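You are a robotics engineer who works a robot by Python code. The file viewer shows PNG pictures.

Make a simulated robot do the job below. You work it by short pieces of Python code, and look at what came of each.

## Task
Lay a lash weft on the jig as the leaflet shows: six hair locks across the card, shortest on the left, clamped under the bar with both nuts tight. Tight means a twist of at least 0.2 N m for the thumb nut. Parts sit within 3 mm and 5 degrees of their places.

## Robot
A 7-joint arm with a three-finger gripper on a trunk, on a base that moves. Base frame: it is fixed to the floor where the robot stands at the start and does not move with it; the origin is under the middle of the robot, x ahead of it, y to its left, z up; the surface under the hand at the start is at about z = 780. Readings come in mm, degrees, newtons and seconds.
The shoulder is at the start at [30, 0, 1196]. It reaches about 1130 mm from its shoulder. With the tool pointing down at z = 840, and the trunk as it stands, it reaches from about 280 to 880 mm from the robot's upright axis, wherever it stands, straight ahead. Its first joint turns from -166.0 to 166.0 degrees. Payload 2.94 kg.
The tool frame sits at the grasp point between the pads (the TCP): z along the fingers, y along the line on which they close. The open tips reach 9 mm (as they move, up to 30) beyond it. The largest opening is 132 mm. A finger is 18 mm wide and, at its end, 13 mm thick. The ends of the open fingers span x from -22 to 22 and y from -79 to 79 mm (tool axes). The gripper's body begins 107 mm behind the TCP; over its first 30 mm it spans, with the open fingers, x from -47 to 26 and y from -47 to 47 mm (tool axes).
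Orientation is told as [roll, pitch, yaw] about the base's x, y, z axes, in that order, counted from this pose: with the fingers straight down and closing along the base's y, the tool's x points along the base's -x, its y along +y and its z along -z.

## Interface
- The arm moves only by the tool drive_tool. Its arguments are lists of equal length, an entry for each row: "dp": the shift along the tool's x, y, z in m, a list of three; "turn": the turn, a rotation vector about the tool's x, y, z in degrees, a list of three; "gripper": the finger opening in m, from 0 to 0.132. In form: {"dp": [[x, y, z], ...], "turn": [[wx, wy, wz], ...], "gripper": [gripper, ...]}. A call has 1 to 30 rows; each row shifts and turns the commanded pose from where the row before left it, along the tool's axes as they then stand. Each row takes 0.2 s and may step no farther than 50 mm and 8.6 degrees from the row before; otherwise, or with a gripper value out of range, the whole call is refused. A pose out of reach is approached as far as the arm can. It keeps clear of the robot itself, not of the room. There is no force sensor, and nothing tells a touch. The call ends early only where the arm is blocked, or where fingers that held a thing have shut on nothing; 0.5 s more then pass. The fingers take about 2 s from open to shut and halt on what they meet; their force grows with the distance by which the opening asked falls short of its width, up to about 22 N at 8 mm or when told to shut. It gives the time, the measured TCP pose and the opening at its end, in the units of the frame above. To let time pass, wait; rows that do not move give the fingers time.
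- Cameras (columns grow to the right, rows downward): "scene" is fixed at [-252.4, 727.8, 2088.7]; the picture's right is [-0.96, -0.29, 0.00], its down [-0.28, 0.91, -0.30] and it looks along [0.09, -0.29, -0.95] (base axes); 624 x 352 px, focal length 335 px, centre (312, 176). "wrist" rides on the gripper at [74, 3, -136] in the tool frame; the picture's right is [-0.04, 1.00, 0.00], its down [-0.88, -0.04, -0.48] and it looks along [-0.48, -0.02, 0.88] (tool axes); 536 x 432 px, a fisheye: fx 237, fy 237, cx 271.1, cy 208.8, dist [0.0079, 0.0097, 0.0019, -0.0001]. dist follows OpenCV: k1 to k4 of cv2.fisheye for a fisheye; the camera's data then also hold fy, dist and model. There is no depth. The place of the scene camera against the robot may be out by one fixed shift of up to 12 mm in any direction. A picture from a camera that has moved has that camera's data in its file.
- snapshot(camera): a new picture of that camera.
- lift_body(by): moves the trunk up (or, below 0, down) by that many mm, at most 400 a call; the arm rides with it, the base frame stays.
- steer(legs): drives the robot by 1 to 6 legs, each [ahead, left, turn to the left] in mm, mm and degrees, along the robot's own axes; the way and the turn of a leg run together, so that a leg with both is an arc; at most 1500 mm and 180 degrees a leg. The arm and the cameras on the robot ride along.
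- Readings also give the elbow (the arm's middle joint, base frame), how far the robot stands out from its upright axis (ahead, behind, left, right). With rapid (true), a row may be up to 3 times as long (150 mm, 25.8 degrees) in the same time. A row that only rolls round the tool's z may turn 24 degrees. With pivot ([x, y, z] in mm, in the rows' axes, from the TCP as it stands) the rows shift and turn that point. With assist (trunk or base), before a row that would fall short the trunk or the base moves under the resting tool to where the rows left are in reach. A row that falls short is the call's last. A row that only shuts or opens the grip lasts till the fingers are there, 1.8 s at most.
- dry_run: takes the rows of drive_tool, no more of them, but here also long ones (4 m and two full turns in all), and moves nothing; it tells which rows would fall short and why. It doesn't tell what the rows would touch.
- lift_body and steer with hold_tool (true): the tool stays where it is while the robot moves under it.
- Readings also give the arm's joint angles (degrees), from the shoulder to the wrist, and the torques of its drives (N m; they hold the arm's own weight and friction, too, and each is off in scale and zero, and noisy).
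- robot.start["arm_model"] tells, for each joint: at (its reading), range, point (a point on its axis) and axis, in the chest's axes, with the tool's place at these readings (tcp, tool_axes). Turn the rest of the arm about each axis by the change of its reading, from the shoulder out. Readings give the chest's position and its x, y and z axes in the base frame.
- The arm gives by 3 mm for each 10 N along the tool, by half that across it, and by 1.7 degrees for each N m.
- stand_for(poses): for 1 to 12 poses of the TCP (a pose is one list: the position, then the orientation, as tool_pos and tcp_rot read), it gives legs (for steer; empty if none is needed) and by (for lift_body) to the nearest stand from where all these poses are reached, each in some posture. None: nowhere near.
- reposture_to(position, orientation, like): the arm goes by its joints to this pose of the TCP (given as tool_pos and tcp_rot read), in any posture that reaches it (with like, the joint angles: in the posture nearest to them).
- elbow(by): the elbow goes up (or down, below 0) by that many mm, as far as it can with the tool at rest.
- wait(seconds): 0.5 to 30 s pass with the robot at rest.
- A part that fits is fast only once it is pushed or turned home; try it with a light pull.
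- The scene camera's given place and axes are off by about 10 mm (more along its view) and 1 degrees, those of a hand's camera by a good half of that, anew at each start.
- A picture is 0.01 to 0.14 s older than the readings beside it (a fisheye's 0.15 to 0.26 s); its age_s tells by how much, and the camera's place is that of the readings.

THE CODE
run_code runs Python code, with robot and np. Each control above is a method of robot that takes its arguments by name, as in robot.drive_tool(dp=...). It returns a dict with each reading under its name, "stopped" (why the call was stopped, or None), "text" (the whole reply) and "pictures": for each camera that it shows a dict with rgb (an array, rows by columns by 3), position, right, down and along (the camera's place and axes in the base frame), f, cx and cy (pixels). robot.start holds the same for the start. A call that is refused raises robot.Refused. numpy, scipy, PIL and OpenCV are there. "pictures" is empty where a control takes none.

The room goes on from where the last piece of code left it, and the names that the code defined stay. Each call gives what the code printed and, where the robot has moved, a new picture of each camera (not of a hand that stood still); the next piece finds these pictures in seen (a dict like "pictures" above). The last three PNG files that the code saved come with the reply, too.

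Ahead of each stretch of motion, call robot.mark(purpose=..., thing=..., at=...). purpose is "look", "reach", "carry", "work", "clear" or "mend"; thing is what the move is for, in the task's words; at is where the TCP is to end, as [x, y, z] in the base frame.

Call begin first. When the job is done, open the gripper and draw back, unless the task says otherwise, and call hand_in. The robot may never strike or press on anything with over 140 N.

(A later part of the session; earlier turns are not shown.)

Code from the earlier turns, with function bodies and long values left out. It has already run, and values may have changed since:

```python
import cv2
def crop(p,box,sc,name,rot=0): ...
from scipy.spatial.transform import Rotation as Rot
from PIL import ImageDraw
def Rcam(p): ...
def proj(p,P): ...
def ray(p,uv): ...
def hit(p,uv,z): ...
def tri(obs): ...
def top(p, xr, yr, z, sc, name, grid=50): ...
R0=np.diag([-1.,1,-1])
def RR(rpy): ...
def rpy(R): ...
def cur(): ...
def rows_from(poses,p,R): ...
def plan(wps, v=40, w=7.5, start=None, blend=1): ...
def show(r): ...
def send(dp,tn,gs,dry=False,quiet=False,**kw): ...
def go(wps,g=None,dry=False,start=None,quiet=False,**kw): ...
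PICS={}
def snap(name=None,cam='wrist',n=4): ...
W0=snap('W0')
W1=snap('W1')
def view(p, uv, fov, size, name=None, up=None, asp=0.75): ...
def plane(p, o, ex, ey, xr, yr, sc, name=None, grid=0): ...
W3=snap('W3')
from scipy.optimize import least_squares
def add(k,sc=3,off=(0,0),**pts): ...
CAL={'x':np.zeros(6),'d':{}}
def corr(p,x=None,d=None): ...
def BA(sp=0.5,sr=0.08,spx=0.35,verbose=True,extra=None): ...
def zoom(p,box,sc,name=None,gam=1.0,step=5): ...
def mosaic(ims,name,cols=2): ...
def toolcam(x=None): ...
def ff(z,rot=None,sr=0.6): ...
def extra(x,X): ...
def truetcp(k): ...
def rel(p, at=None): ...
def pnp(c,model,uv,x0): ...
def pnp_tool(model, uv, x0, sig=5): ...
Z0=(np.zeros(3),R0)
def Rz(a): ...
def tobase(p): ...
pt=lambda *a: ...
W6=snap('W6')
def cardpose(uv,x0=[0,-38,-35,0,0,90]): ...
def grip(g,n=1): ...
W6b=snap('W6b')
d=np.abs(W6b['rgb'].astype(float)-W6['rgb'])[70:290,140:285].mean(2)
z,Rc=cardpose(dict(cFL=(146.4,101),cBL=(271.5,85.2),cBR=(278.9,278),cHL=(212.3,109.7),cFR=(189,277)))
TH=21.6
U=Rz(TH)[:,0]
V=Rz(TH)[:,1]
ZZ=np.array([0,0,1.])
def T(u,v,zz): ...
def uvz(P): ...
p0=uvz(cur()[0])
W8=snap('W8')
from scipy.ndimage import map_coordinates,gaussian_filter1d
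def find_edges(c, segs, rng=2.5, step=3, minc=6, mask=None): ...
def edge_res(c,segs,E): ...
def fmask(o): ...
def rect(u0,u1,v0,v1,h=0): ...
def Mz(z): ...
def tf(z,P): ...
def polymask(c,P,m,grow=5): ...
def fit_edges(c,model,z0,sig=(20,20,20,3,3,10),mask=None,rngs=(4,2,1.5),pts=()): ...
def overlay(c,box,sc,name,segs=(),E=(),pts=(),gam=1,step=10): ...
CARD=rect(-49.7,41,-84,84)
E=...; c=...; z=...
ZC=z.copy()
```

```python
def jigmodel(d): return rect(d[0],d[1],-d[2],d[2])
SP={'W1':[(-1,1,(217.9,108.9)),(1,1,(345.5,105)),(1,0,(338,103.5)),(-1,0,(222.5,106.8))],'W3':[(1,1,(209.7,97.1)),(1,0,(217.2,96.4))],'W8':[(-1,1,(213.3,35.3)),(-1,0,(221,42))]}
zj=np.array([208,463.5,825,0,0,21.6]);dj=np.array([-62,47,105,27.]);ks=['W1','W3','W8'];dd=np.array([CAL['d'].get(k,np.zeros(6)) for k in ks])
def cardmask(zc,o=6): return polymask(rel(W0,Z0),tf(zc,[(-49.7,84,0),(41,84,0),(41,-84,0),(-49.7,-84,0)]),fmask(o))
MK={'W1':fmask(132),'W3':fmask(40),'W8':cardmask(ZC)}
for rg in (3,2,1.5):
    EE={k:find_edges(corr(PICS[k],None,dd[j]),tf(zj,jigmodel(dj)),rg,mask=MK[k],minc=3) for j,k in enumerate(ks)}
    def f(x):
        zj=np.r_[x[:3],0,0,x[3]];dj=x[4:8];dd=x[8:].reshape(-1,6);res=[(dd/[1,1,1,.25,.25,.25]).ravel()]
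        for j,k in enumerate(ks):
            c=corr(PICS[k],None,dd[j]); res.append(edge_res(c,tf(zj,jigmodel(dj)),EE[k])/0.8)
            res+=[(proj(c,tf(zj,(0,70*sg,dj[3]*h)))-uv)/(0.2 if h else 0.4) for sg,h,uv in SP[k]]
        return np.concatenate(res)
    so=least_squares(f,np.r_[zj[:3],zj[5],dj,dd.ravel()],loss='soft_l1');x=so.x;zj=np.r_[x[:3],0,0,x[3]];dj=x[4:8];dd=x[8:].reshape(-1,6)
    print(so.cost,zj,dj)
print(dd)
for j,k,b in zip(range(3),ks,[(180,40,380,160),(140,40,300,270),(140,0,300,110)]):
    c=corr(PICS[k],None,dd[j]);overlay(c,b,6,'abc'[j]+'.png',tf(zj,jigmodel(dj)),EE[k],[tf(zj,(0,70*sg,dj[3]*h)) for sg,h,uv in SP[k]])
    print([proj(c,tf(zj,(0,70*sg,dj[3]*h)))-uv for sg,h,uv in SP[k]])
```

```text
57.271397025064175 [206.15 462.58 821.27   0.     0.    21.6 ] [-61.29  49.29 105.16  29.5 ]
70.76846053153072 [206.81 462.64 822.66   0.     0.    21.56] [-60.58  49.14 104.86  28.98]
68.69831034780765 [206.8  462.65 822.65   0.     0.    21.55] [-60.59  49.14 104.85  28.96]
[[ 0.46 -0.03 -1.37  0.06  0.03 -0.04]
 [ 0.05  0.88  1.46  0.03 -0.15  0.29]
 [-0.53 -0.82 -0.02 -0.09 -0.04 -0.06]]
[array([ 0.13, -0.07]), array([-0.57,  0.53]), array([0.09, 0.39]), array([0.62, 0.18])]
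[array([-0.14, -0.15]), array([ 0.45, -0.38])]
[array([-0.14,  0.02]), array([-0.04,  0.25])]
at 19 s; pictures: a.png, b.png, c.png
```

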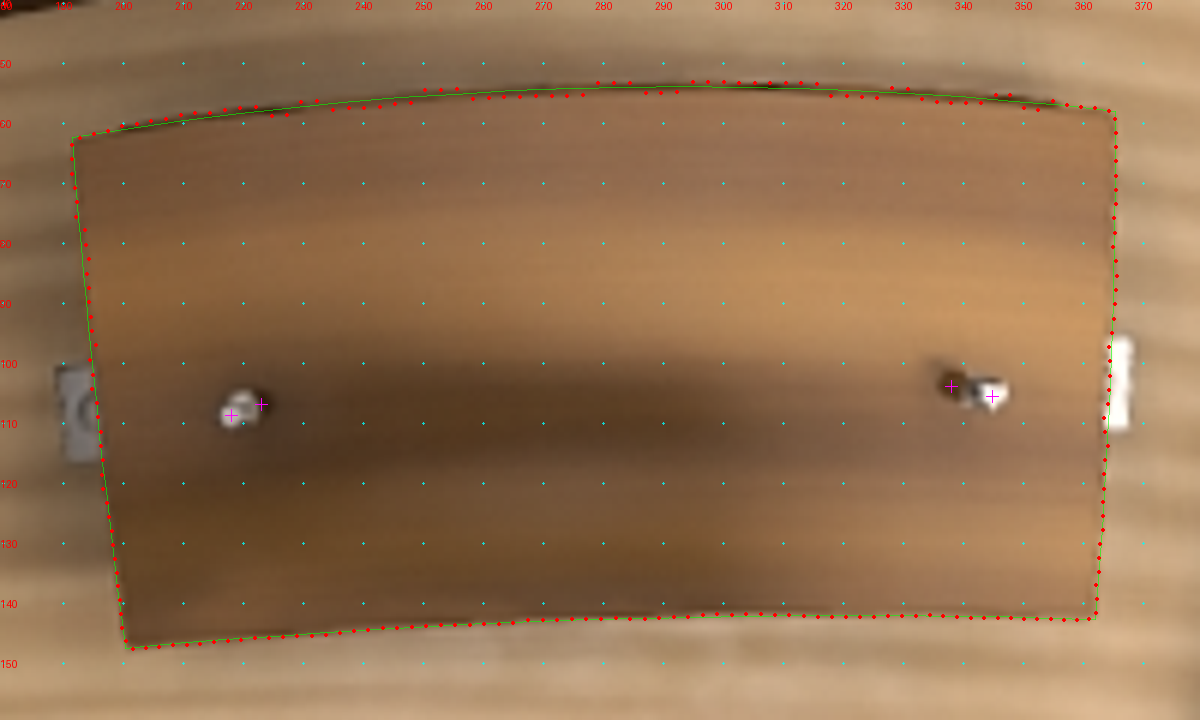

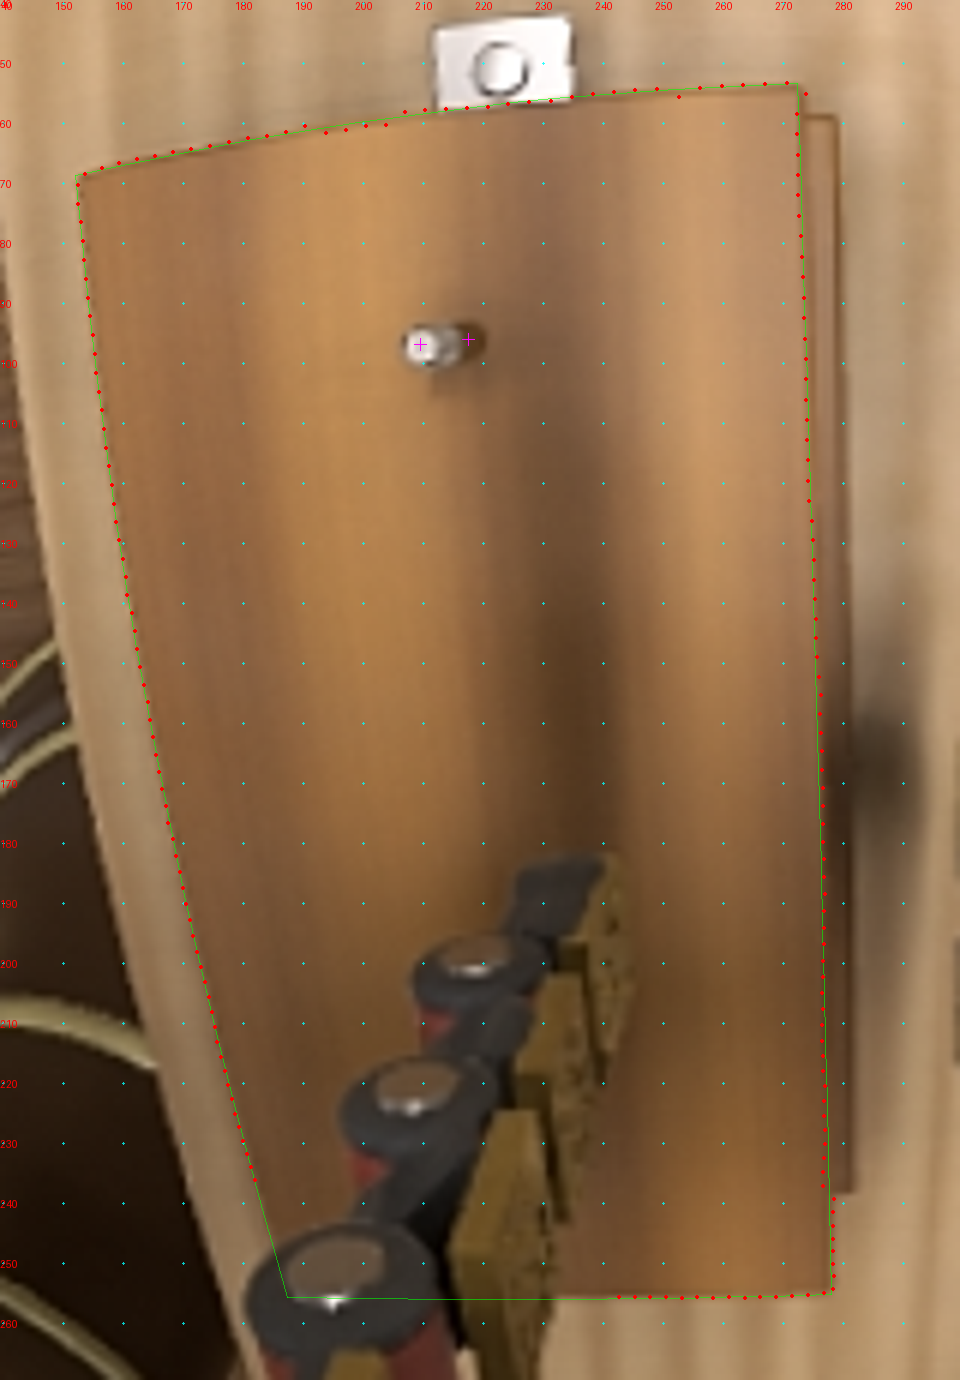

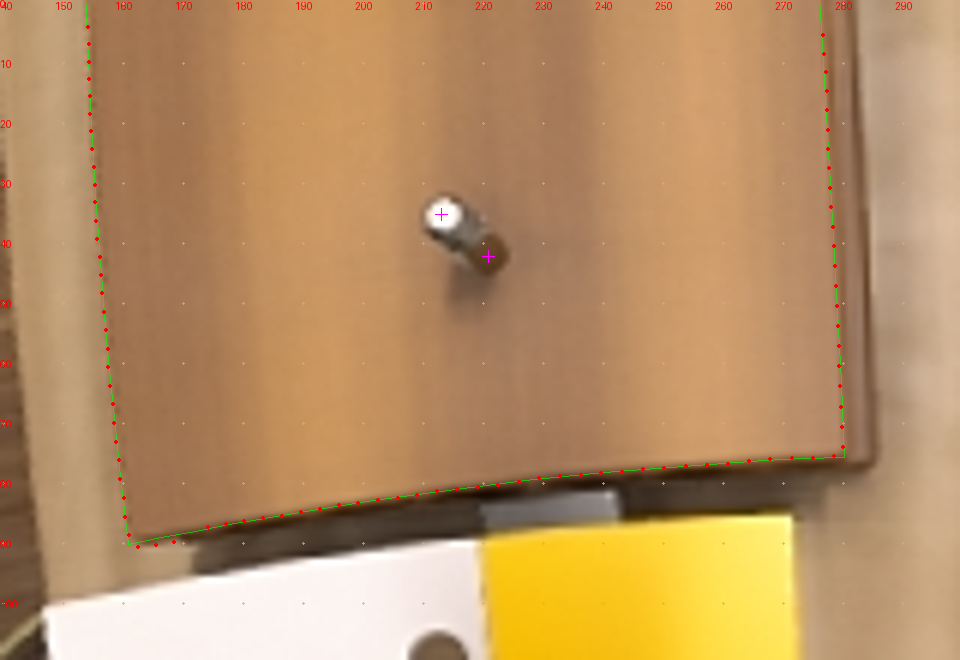

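```python
ZJ=zj.copy();DJ=dj.copy();JIG=jigmodel(DJ)
for j,k in enumerate(ks): CAL['d'][k]=dd[j]
def tcp_for(zin,zfr,off=(0,0,0),yaw=0):
    # TCP pose that puts the held thing (pose zin in the Z0 tool frame) at off/yaw in frame zfr
    Ro=Mz(zfr)@Rz(yaw); A=Ro@Mz(zin).T; return tf(zfr,off)-A@zin[:3],A@R0
a=tcp_for(ZC,ZJ,(0,-15,46)); b=tcp_for(ZC,ZJ,(0,0,36)); print(a[0],b[0],rpy(b[1]))
r=go([a,(b[0],b[1],10)],start=truetcp('W8'),v=36,blend=2)
W9=snap('W9')
def in_tool(zw,k):
    t,R=truetcp(k);A=(R@R0).T; return np.r_[A@(zw[:3]-t),Rot.from_matrix(A@Mz(zw)).as_euler('xyz',degrees=True)]
def relpose(za,zb): return np.r_[Mz(zb).T@(za[:3]-zb[:3]),Rot.from_matrix(Mz(zb).T@Mz(za)).as_euler('xyz',degrees=True)]
c=rel(W9,Z0); z0=in_tool(ZJ,'W9');print(z0)
zc,_=fit_edges(c,CARD,ZC,mask=fmask(6),rngs=(1.5,))
z,E=fit_edges(c,JIG,z0,sig=(2,2,1,.25,.25,.5),mask=cardmask(ZC),rngs=(2.5,1.5))
print('card in jig',relpose(ZC,z))
overlay(c,(125,30,325,295),5,'a.png',tf(z,JIG),E,[tf(z,(0,70,29))])
overlay(c,(197,95,227,125),25,'b.png',pts=[tf(z,(0,70,29))],step=5)
```

```text
[244.61 469.47 902.9 ] [239.1  483.42 892.9 ] [  0.17  -0.05 -68.34]
t 21.0 pos [238.4, 486.3, 891.1] rot [0.7, 0.0, -68.2] open 6.2 stopped None
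   q [-67.1, 16.4, 40.9, 91.9, -0.8, 30.1, 136.0] tau [0.1, -23.44, -20.84, -7.73, -0.29, 0.03, 0.12]
[  9.5  -37.81 -68.98   0.06   0.53  89.82]
fit [  7.38 -37.8  -34.02   0.06  -0.23  89.83] n [55 18  2 30] med [ 0.   -0.03  0.01  0.01] mad 0.06
fit [  7.75 -38.21 -71.08   0.     0.43  89.72] n [ 6 20  0 35] med [0.06 0.05 0.01] mad 0.14
card in jig [ 0.14  0.41 36.93  0.05 -0.26  0.16]
at 21 s; pictures: scene, wrist, a.png, b.png
```

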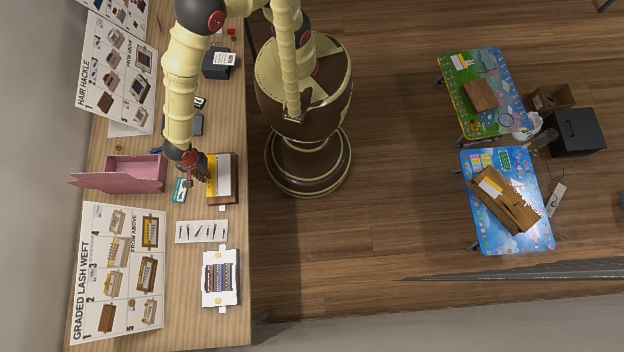

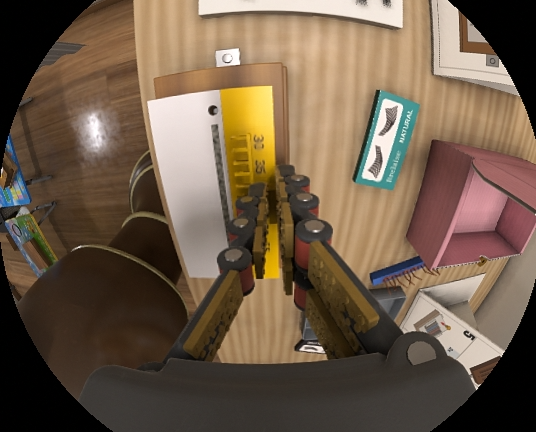

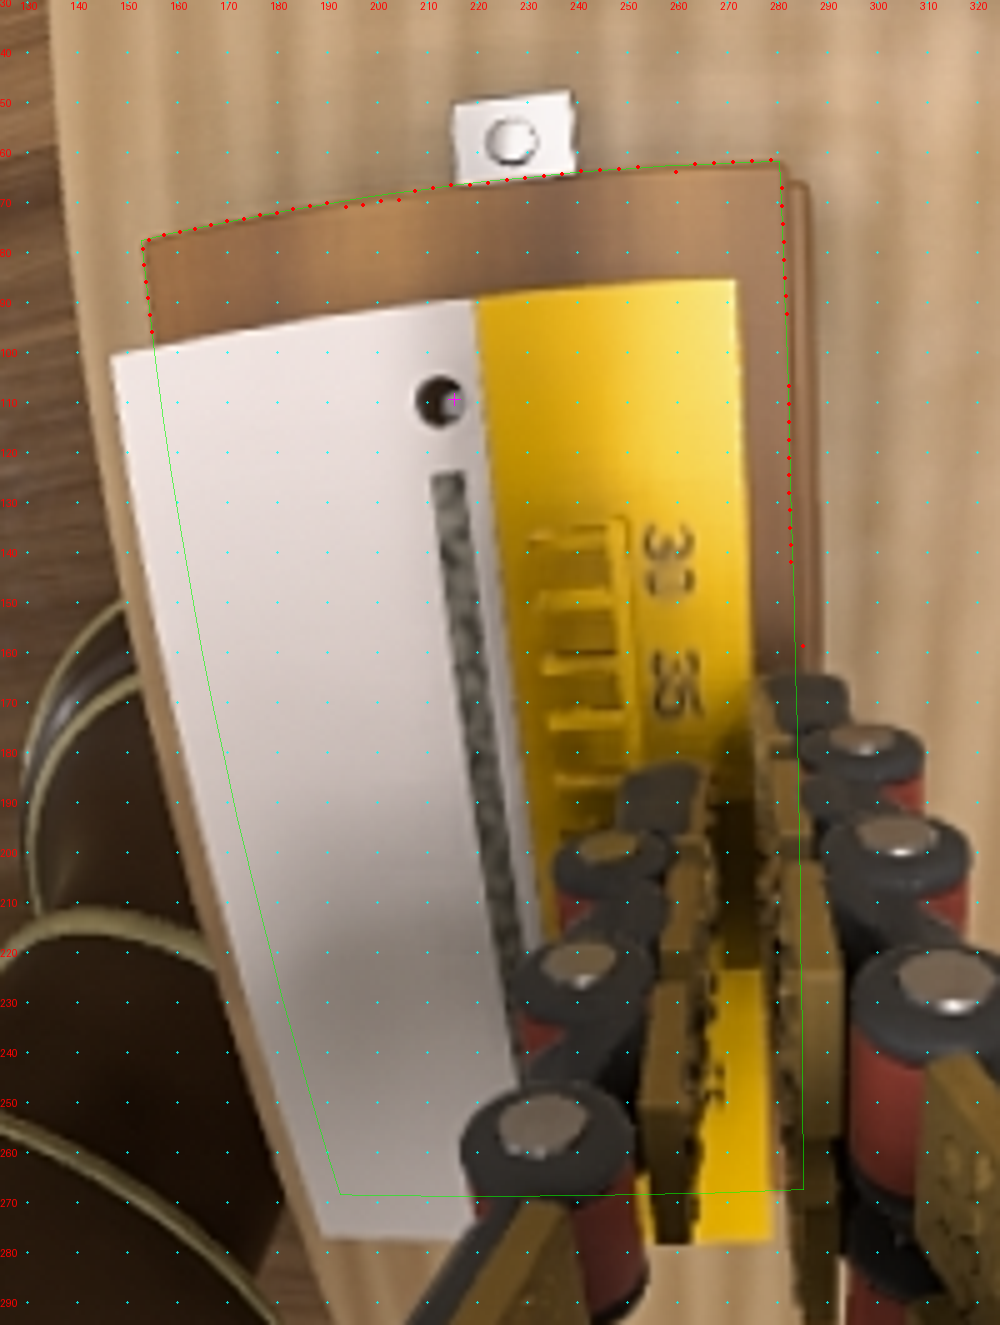

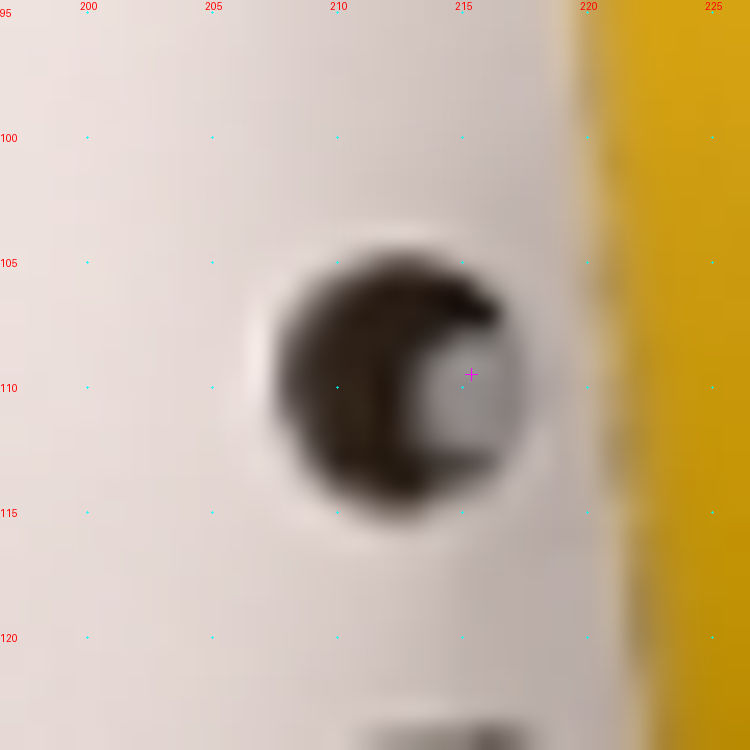

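```python
zt=z.copy()
a=tcp_for(ZC,zt,(0,-0.3,33));b=tcp_for(ZC,zt,(0,-0.3,22))
r=go([a,b],start=Z0,v=4)
W10=snap('W10');c=rel(W10,Z0); z0=in_tool(ZJ,'W10');print(z0)
zc,_=fit_edges(c,CARD,ZC,mask=fmask(6))
z,E=fit_edges(c,JIG,z0,sig=(2,2,1,.25,.25,.5),mask=cardmask(zc),rngs=(2.5,1.5))
print('card in jig',relpose(zc,z))
overlay(c,(125,30,325,295),5,'a.png',tf(z,JIG),E,[tf(z,(0,70,29))])
overlay(c,(197,95,227,125),25,'b.png',pts=[tf(z,(0,70,29))],step=5)
```

```text
t 22.5 pos [238.8, 485.3, 876.8] rot [0.0, 0.0, -68.2] open 6.2 stopped None
   q [-66.8, 17.9, 41.4, 91.2, -0.1, 29.2, 135.1] tau [-1.15, -21.76, -19.24, -6.73, 0.24, 0.32, 0.13]
[  8.51 -38.67 -54.3    0.    -0.06  89.69]
fit [  7.35 -38.   -33.12   0.25   1.03  89.79] n [55 18  3 30] med [-0.01 -0.   -0.    0.  ] mad 0.09
fit [  7.32 -37.88 -56.08  -0.06  -0.14  89.65] n [ 6 21  0 35] med [ 0.07  0.09 -0.01] mad 0.12
card in jig [-0.06 -0.06 22.95  0.31  1.17  0.14]
at 22 s; pictures: scene, wrist, a.png, b.png
```

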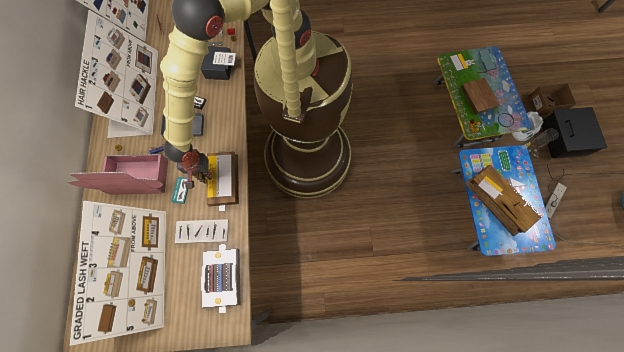

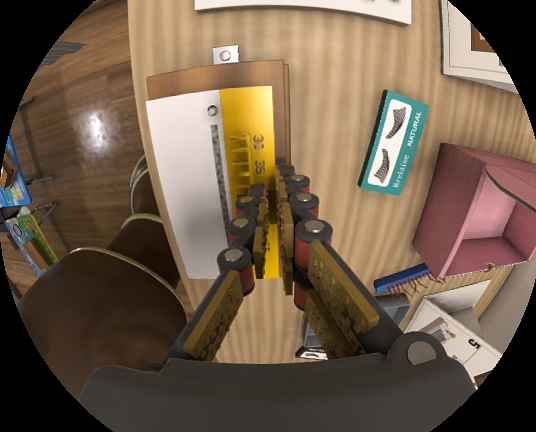

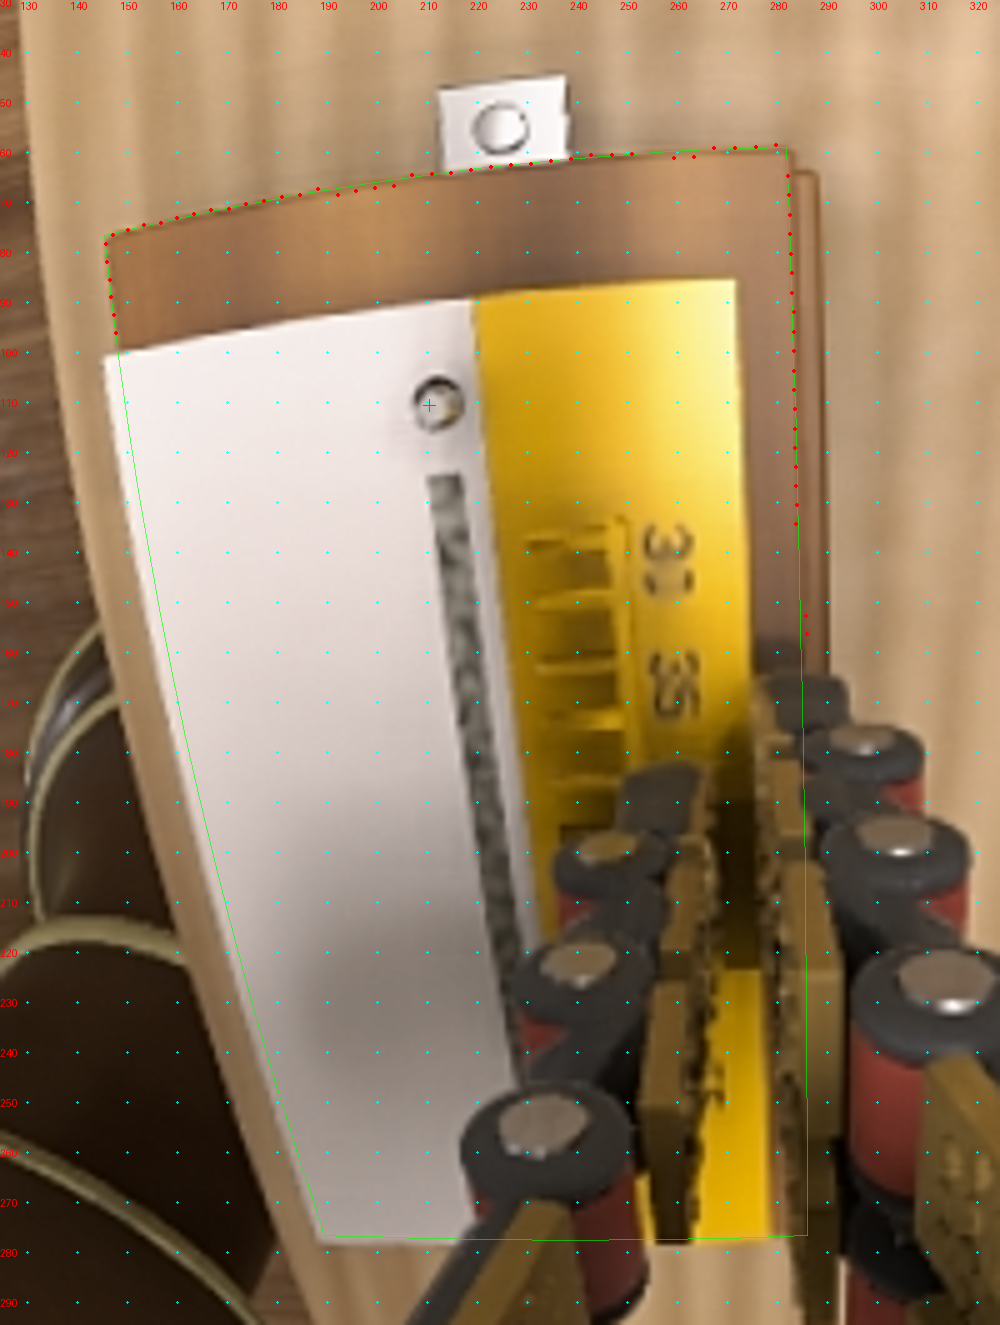

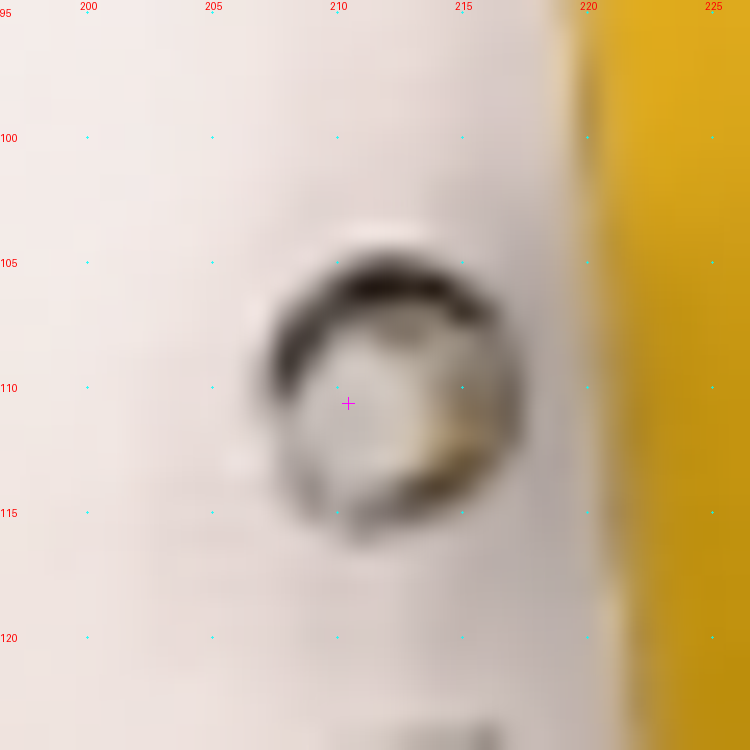

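```python
def shift(d,v=4,**kw): return go([(np.array(d,float),R0)],start=Z0,v=v,**kw)
r=shift(Mz(z)@[0,-0.4,-7],v=3.5)
def lookcard(k):
    W=snap(k);c=rel(W,Z0); z0=in_tool(ZJ,k);print(z0)
    zc,_=fit_edges(c,CARD,ZC,mask=fmask(W['opening']),rngs=(6,3,1.5))
    z,E=fit_edges(c,JIG,z0,sig=(2,2,1,.25,.25,.5),mask=cardmask(zc,W['opening']),rngs=(2.5,1.5))
    print('card in jig',relpose(zc,z))
    overlay(c,(115,30,325,305),5,'a.png',tf(z,JIG),E,[tf(z,(0,70,29))])
    overlay(c,(192,95,227,125),25,'b.png',pts=[tf(z,(0,70,29))],step=5)
    return zc,z
zc,z=lookcard('W11')
```

```text
t 23.5 pos [240.4, 485.2, 872.7] rot [-0.4, 0.0, -68.2] open 6.2 stopped None
   q [-66.6, 18.6, 41.3, 90.6, 0.4, 29.4, 134.5] tau [-0.86, -19.37, -16.77, -5.9, 0.15, -0.18, 0.07]
[  8.54 -39.53 -50.63  -0.01  -0.38  89.65]
fit [  7.37 -38.54 -29.81   0.24   5.03  89.75] n [55 18  2 30] med [ 0.   -0.   -0.02 -0.  ] mad 0.1
fit [  8.04 -38.58 -50.6   -0.01  -0.38  89.69] n [ 0 23  0 35] med [ 0.   -0.03] mad 0.11
card in jig [ 0.18  0.67 20.79  0.25  5.41  0.06]
at 23 s; pictures: scene, wrist, a.png, b.png
```

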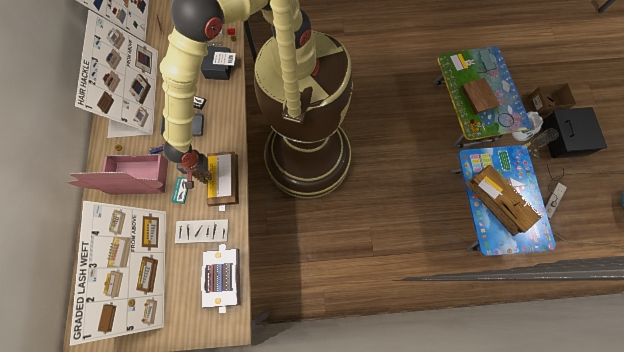

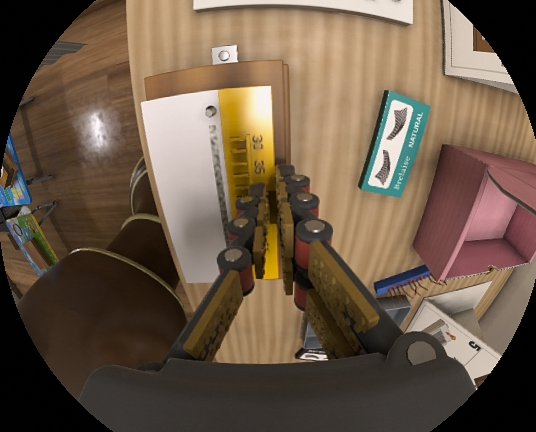

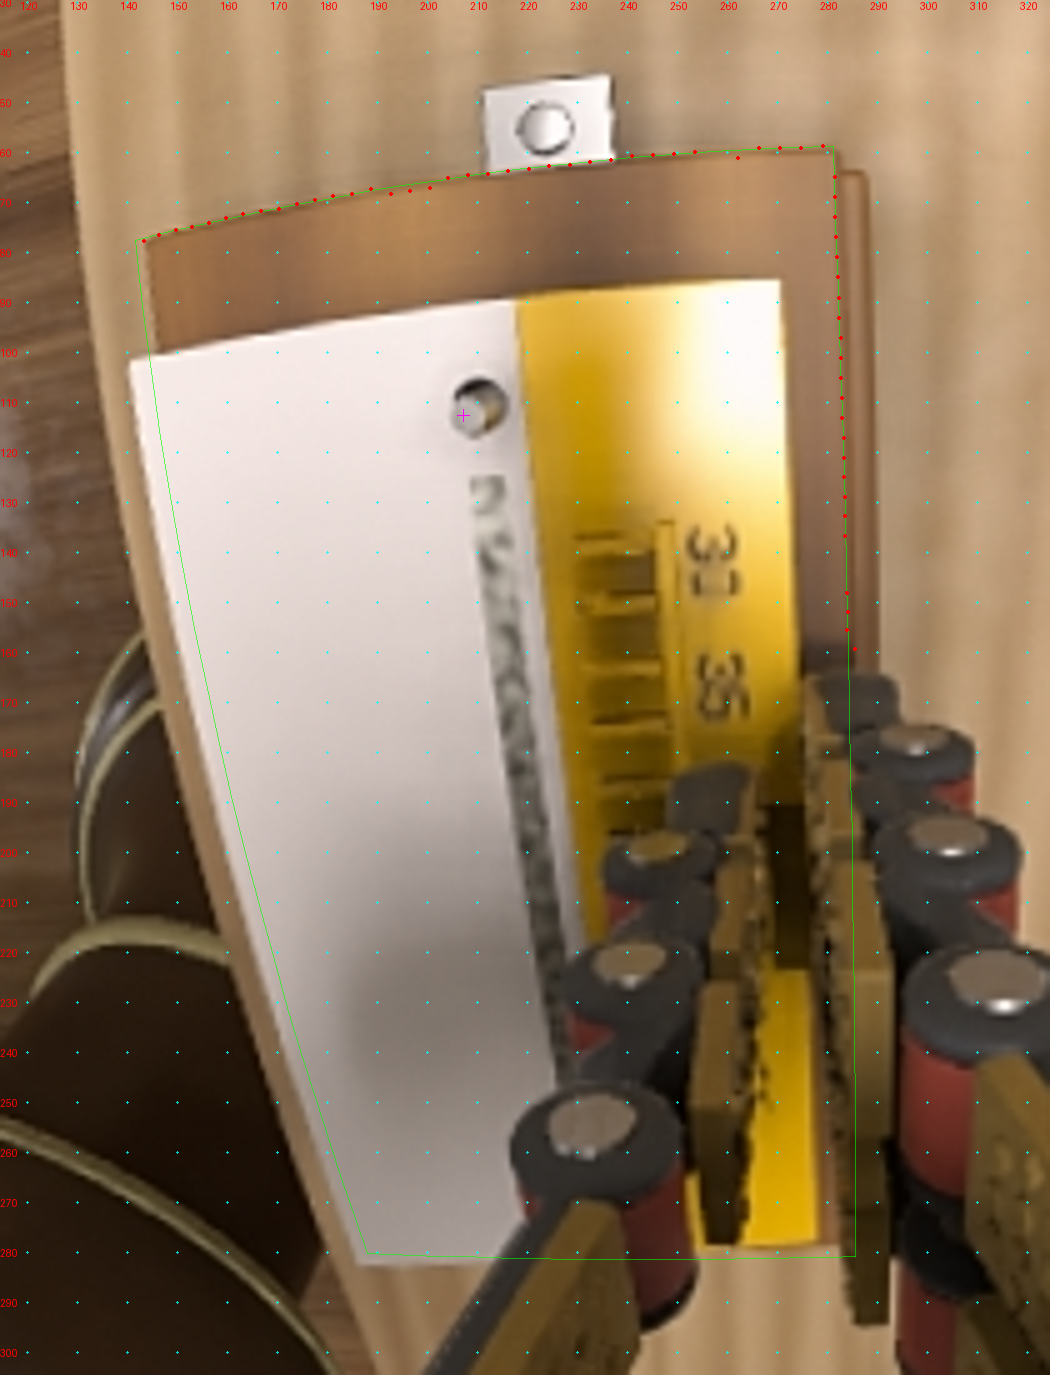

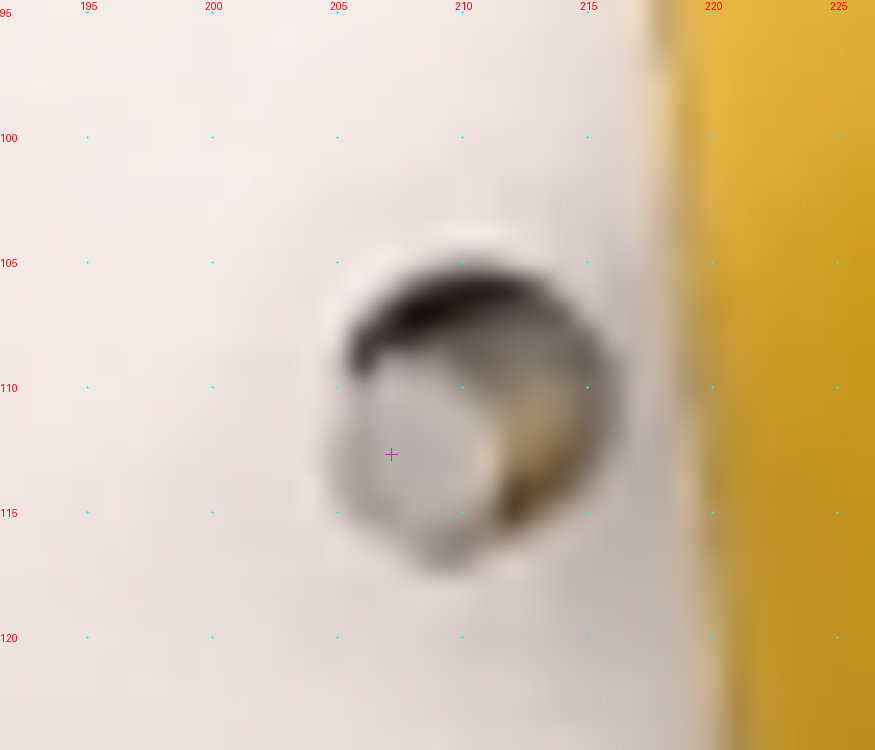

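```python
robot.mark(purpose='mend',thing='card',at=tobase([0,0,7]))
r=shift(Mz(z)@[0.2,-0.3,9],v=5)
zc,z=lookcard('W12')
```

```text
t 24.3 pos [238.7, 484.5, 877.9] rot [0.3, 0.1, -68.2] open 5.8 stopped None
   q [-66.8, 17.7, 41.4, 91.4, -0.3, 29.1, 135.3] tau [-0.88, -23.22, -20.25, -7.21, -0.05, 0.45, 0.12]
[  7.9  -37.62 -55.38  -0.06   0.14  89.75]
fit [  7.39 -38.26 -31.79   0.23   2.4   89.78] n [55 18  2 30] med [-0.    0.01 -0.01  0.03] mad 0.09
fit [  6.91 -38.15 -55.37  -0.04   0.1   89.73] n [ 6 24  0 33] med [-0.01 -0.06 -0.02] mad 0.11
card in jig [-0.15 -0.5  23.59  0.27  2.3   0.05]
at 24 s; pictures: scene, wrist, a.png, b.png
```

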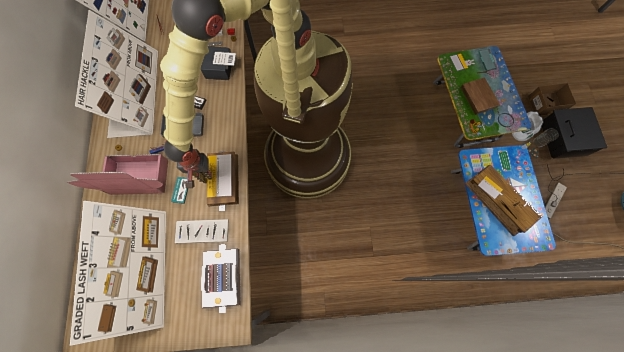

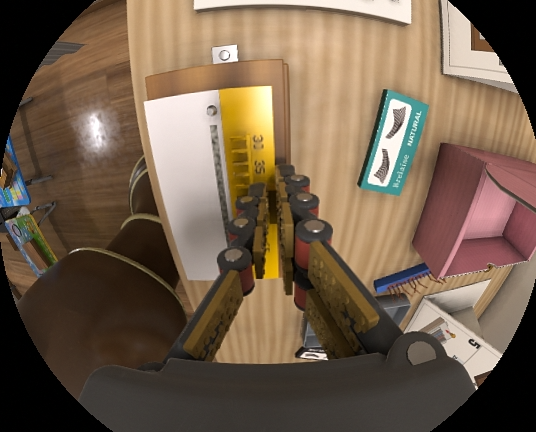

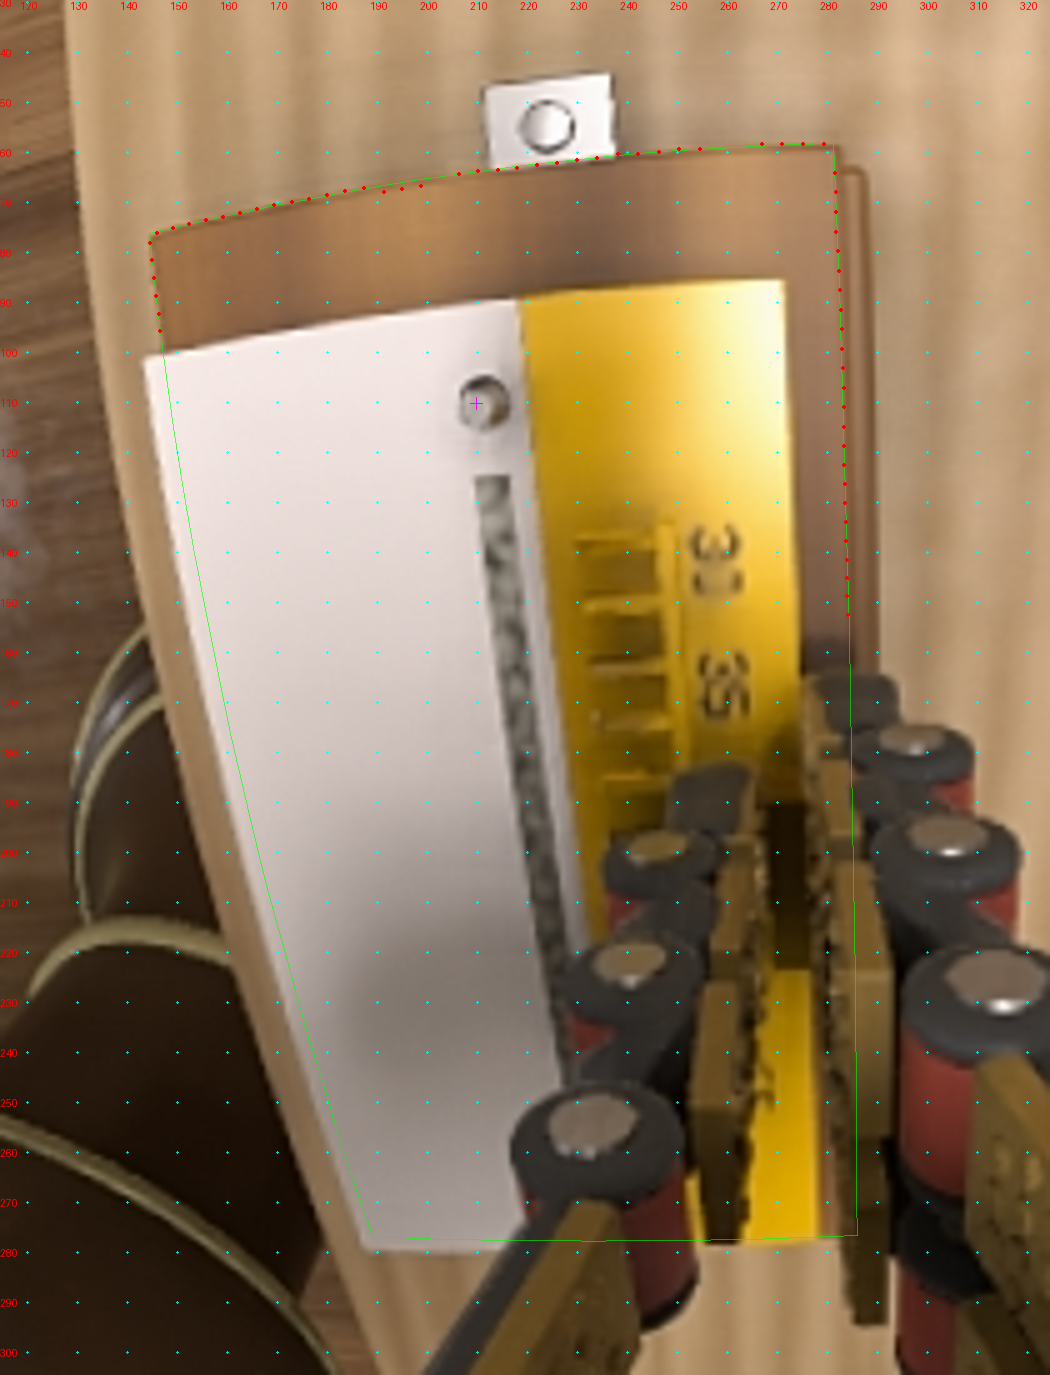

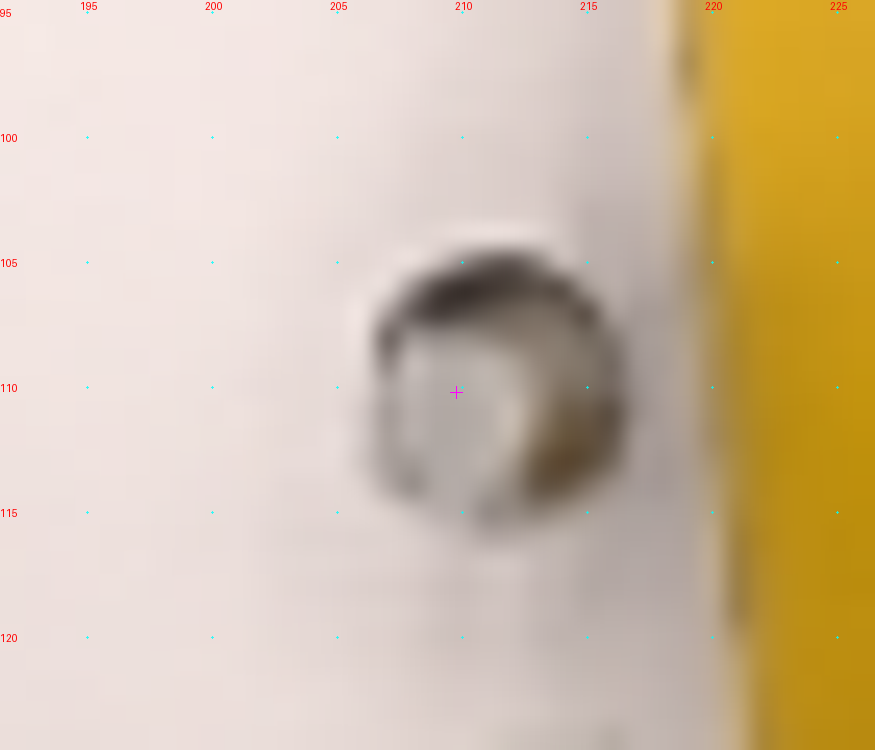

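```python
def adj(zfr,piv,d,rot=(0,0,0)):
    # pose (Z0 frame) after shifting by d and turning by rot about piv, all in frame zfr
    A=Mz(zfr)@Rot.from_euler('xyz',rot,degrees=True).as_matrix()@Mz(zfr).T; P=tf(zfr,piv)
    return P-A@P+Mz(zfr)@np.array(d,float),A@R0
robot.mark(purpose='carry',thing='card',at=tobase([0,0,-21]))
r=go([adj(z,(0,0,23),(0,-0.8,0),(0,-1.2,0))+(1,),adj(z,(0,0,23),(0,-0.9,-6),(0,-1.2,0))],start=Z0,v=3)
zc,z=lookcard('W13')
```

```text
t 25.6 pos [237.8, 484.2, 876.5] rot [1.2, 0.0, -68.2] open 6.5 stopped None
   q [-67.2, 17.6, 41.7, 91.6, -2.0, 28.1, 137.2] tau [-0.5, -21.19, -17.68, -5.47, -0.13, 0.08, 0.09]
[  8.36 -39.   -52.77   0.09   1.04  89.77]
fit [  7.38 -38.36 -31.23   0.36   3.05  89.74] n [55 18  2 30] med [-0.01  0.01 -0.01 -0.01] mad 0.09
fit [  6.96 -38.73 -54.63   0.02   0.95  89.72] n [ 6 14  0 33] med [ 0.03 -0.02 -0.01] mad 0.15
card in jig [-0.01 -0.41 23.41  0.34  2.1   0.02]
at 26 s; pictures: scene, wrist, a.png, b.png
```

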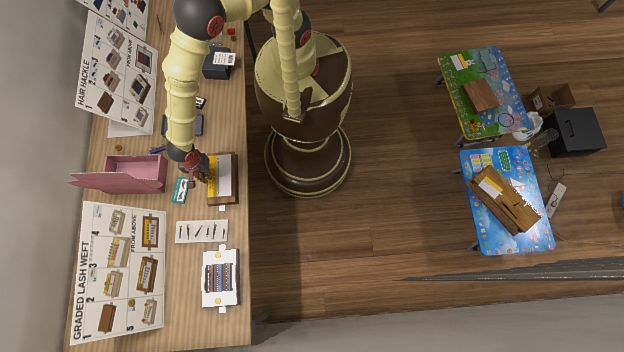

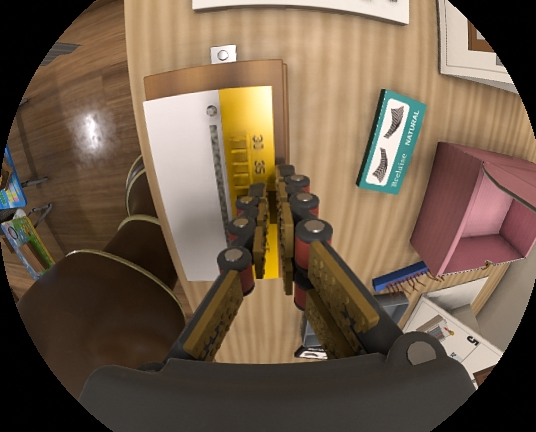

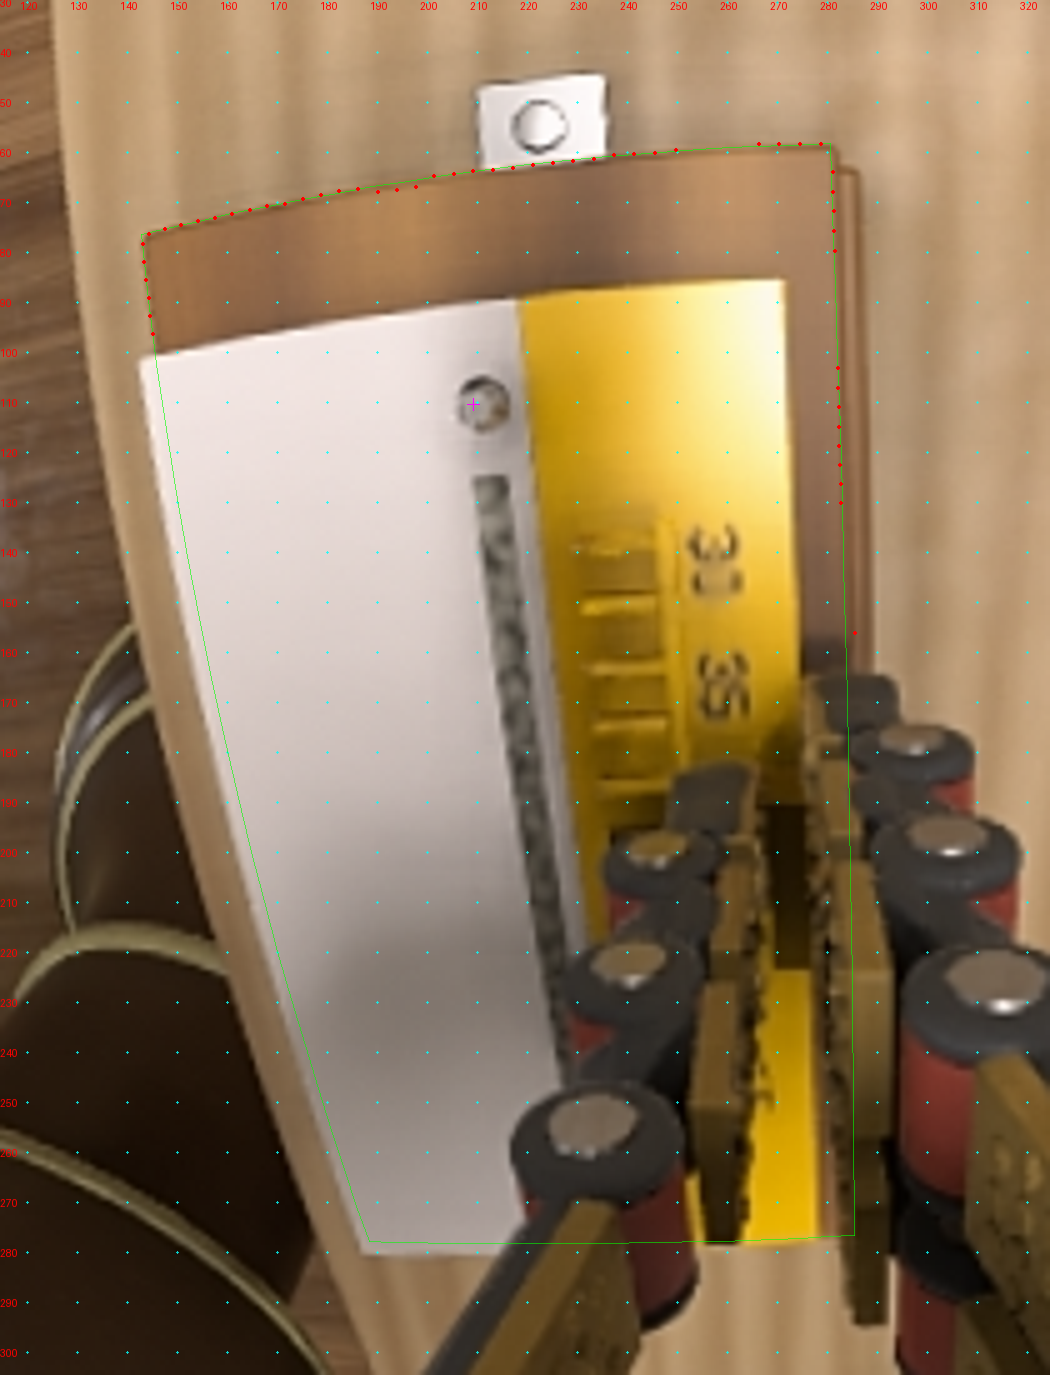

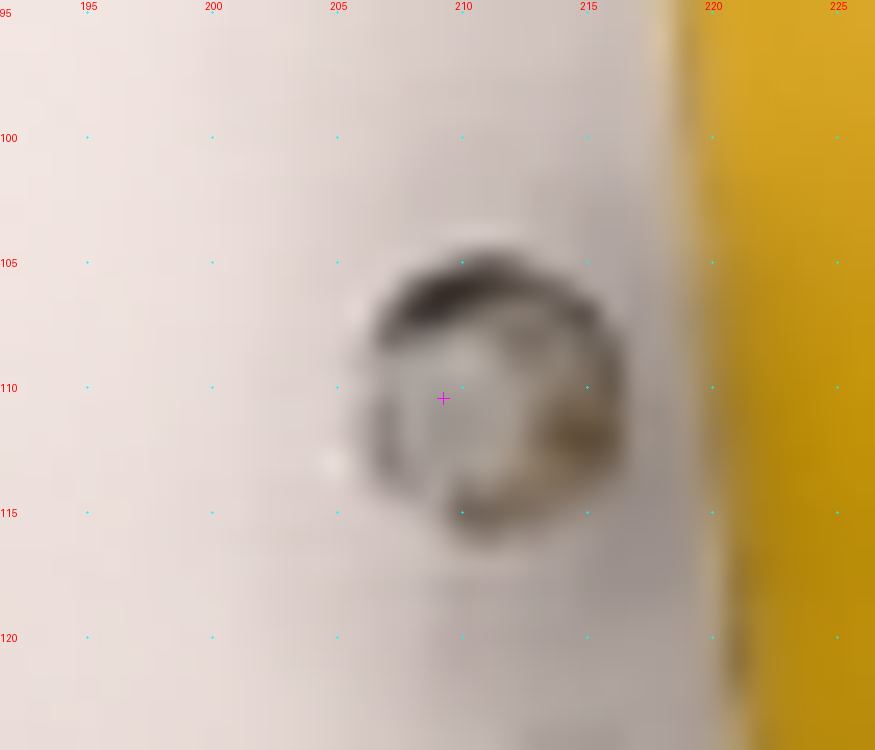

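```python
robot.mark(purpose='mend',thing='card',at=tobase([1,0,0]))
r=go([adj(z,(0,0,23),(0,-0.4,2)),adj(z,(0,0,23),(0,-1.3,2))+(0.5,)],start=Z0,v=2)
zc,z=lookcard('W14')
```

```text
t 26.7 pos [238.7, 481.7, 876.8] rot [1.2, 0.0, -68.2] open 6.1 stopped None
   q [-67.2, 17.2, 41.9, 92.0, -2.2, 27.7, 137.3] tau [1.23, -21.32, -17.08, -4.69, -0.37, 0.95, 0.13]
[  7.59 -37.64 -53.7    0.03   1.36  89.78]
fit [  7.39 -38.48 -31.03   0.43   3.24  89.74] n [55 17  2 30] med [-0.01  0.01 -0.01  0.01] mad 0.09
fit [  6.67 -37.39 -52.33   0.11   1.39  89.77] n [ 6 16  0 33] med [-0.06  0.02  0.01] mad 0.11
card in jig [-1.6  -0.68 21.27  0.32  1.86 -0.03]
at 27 s; pictures: scene, wrist, a.png, b.png
```

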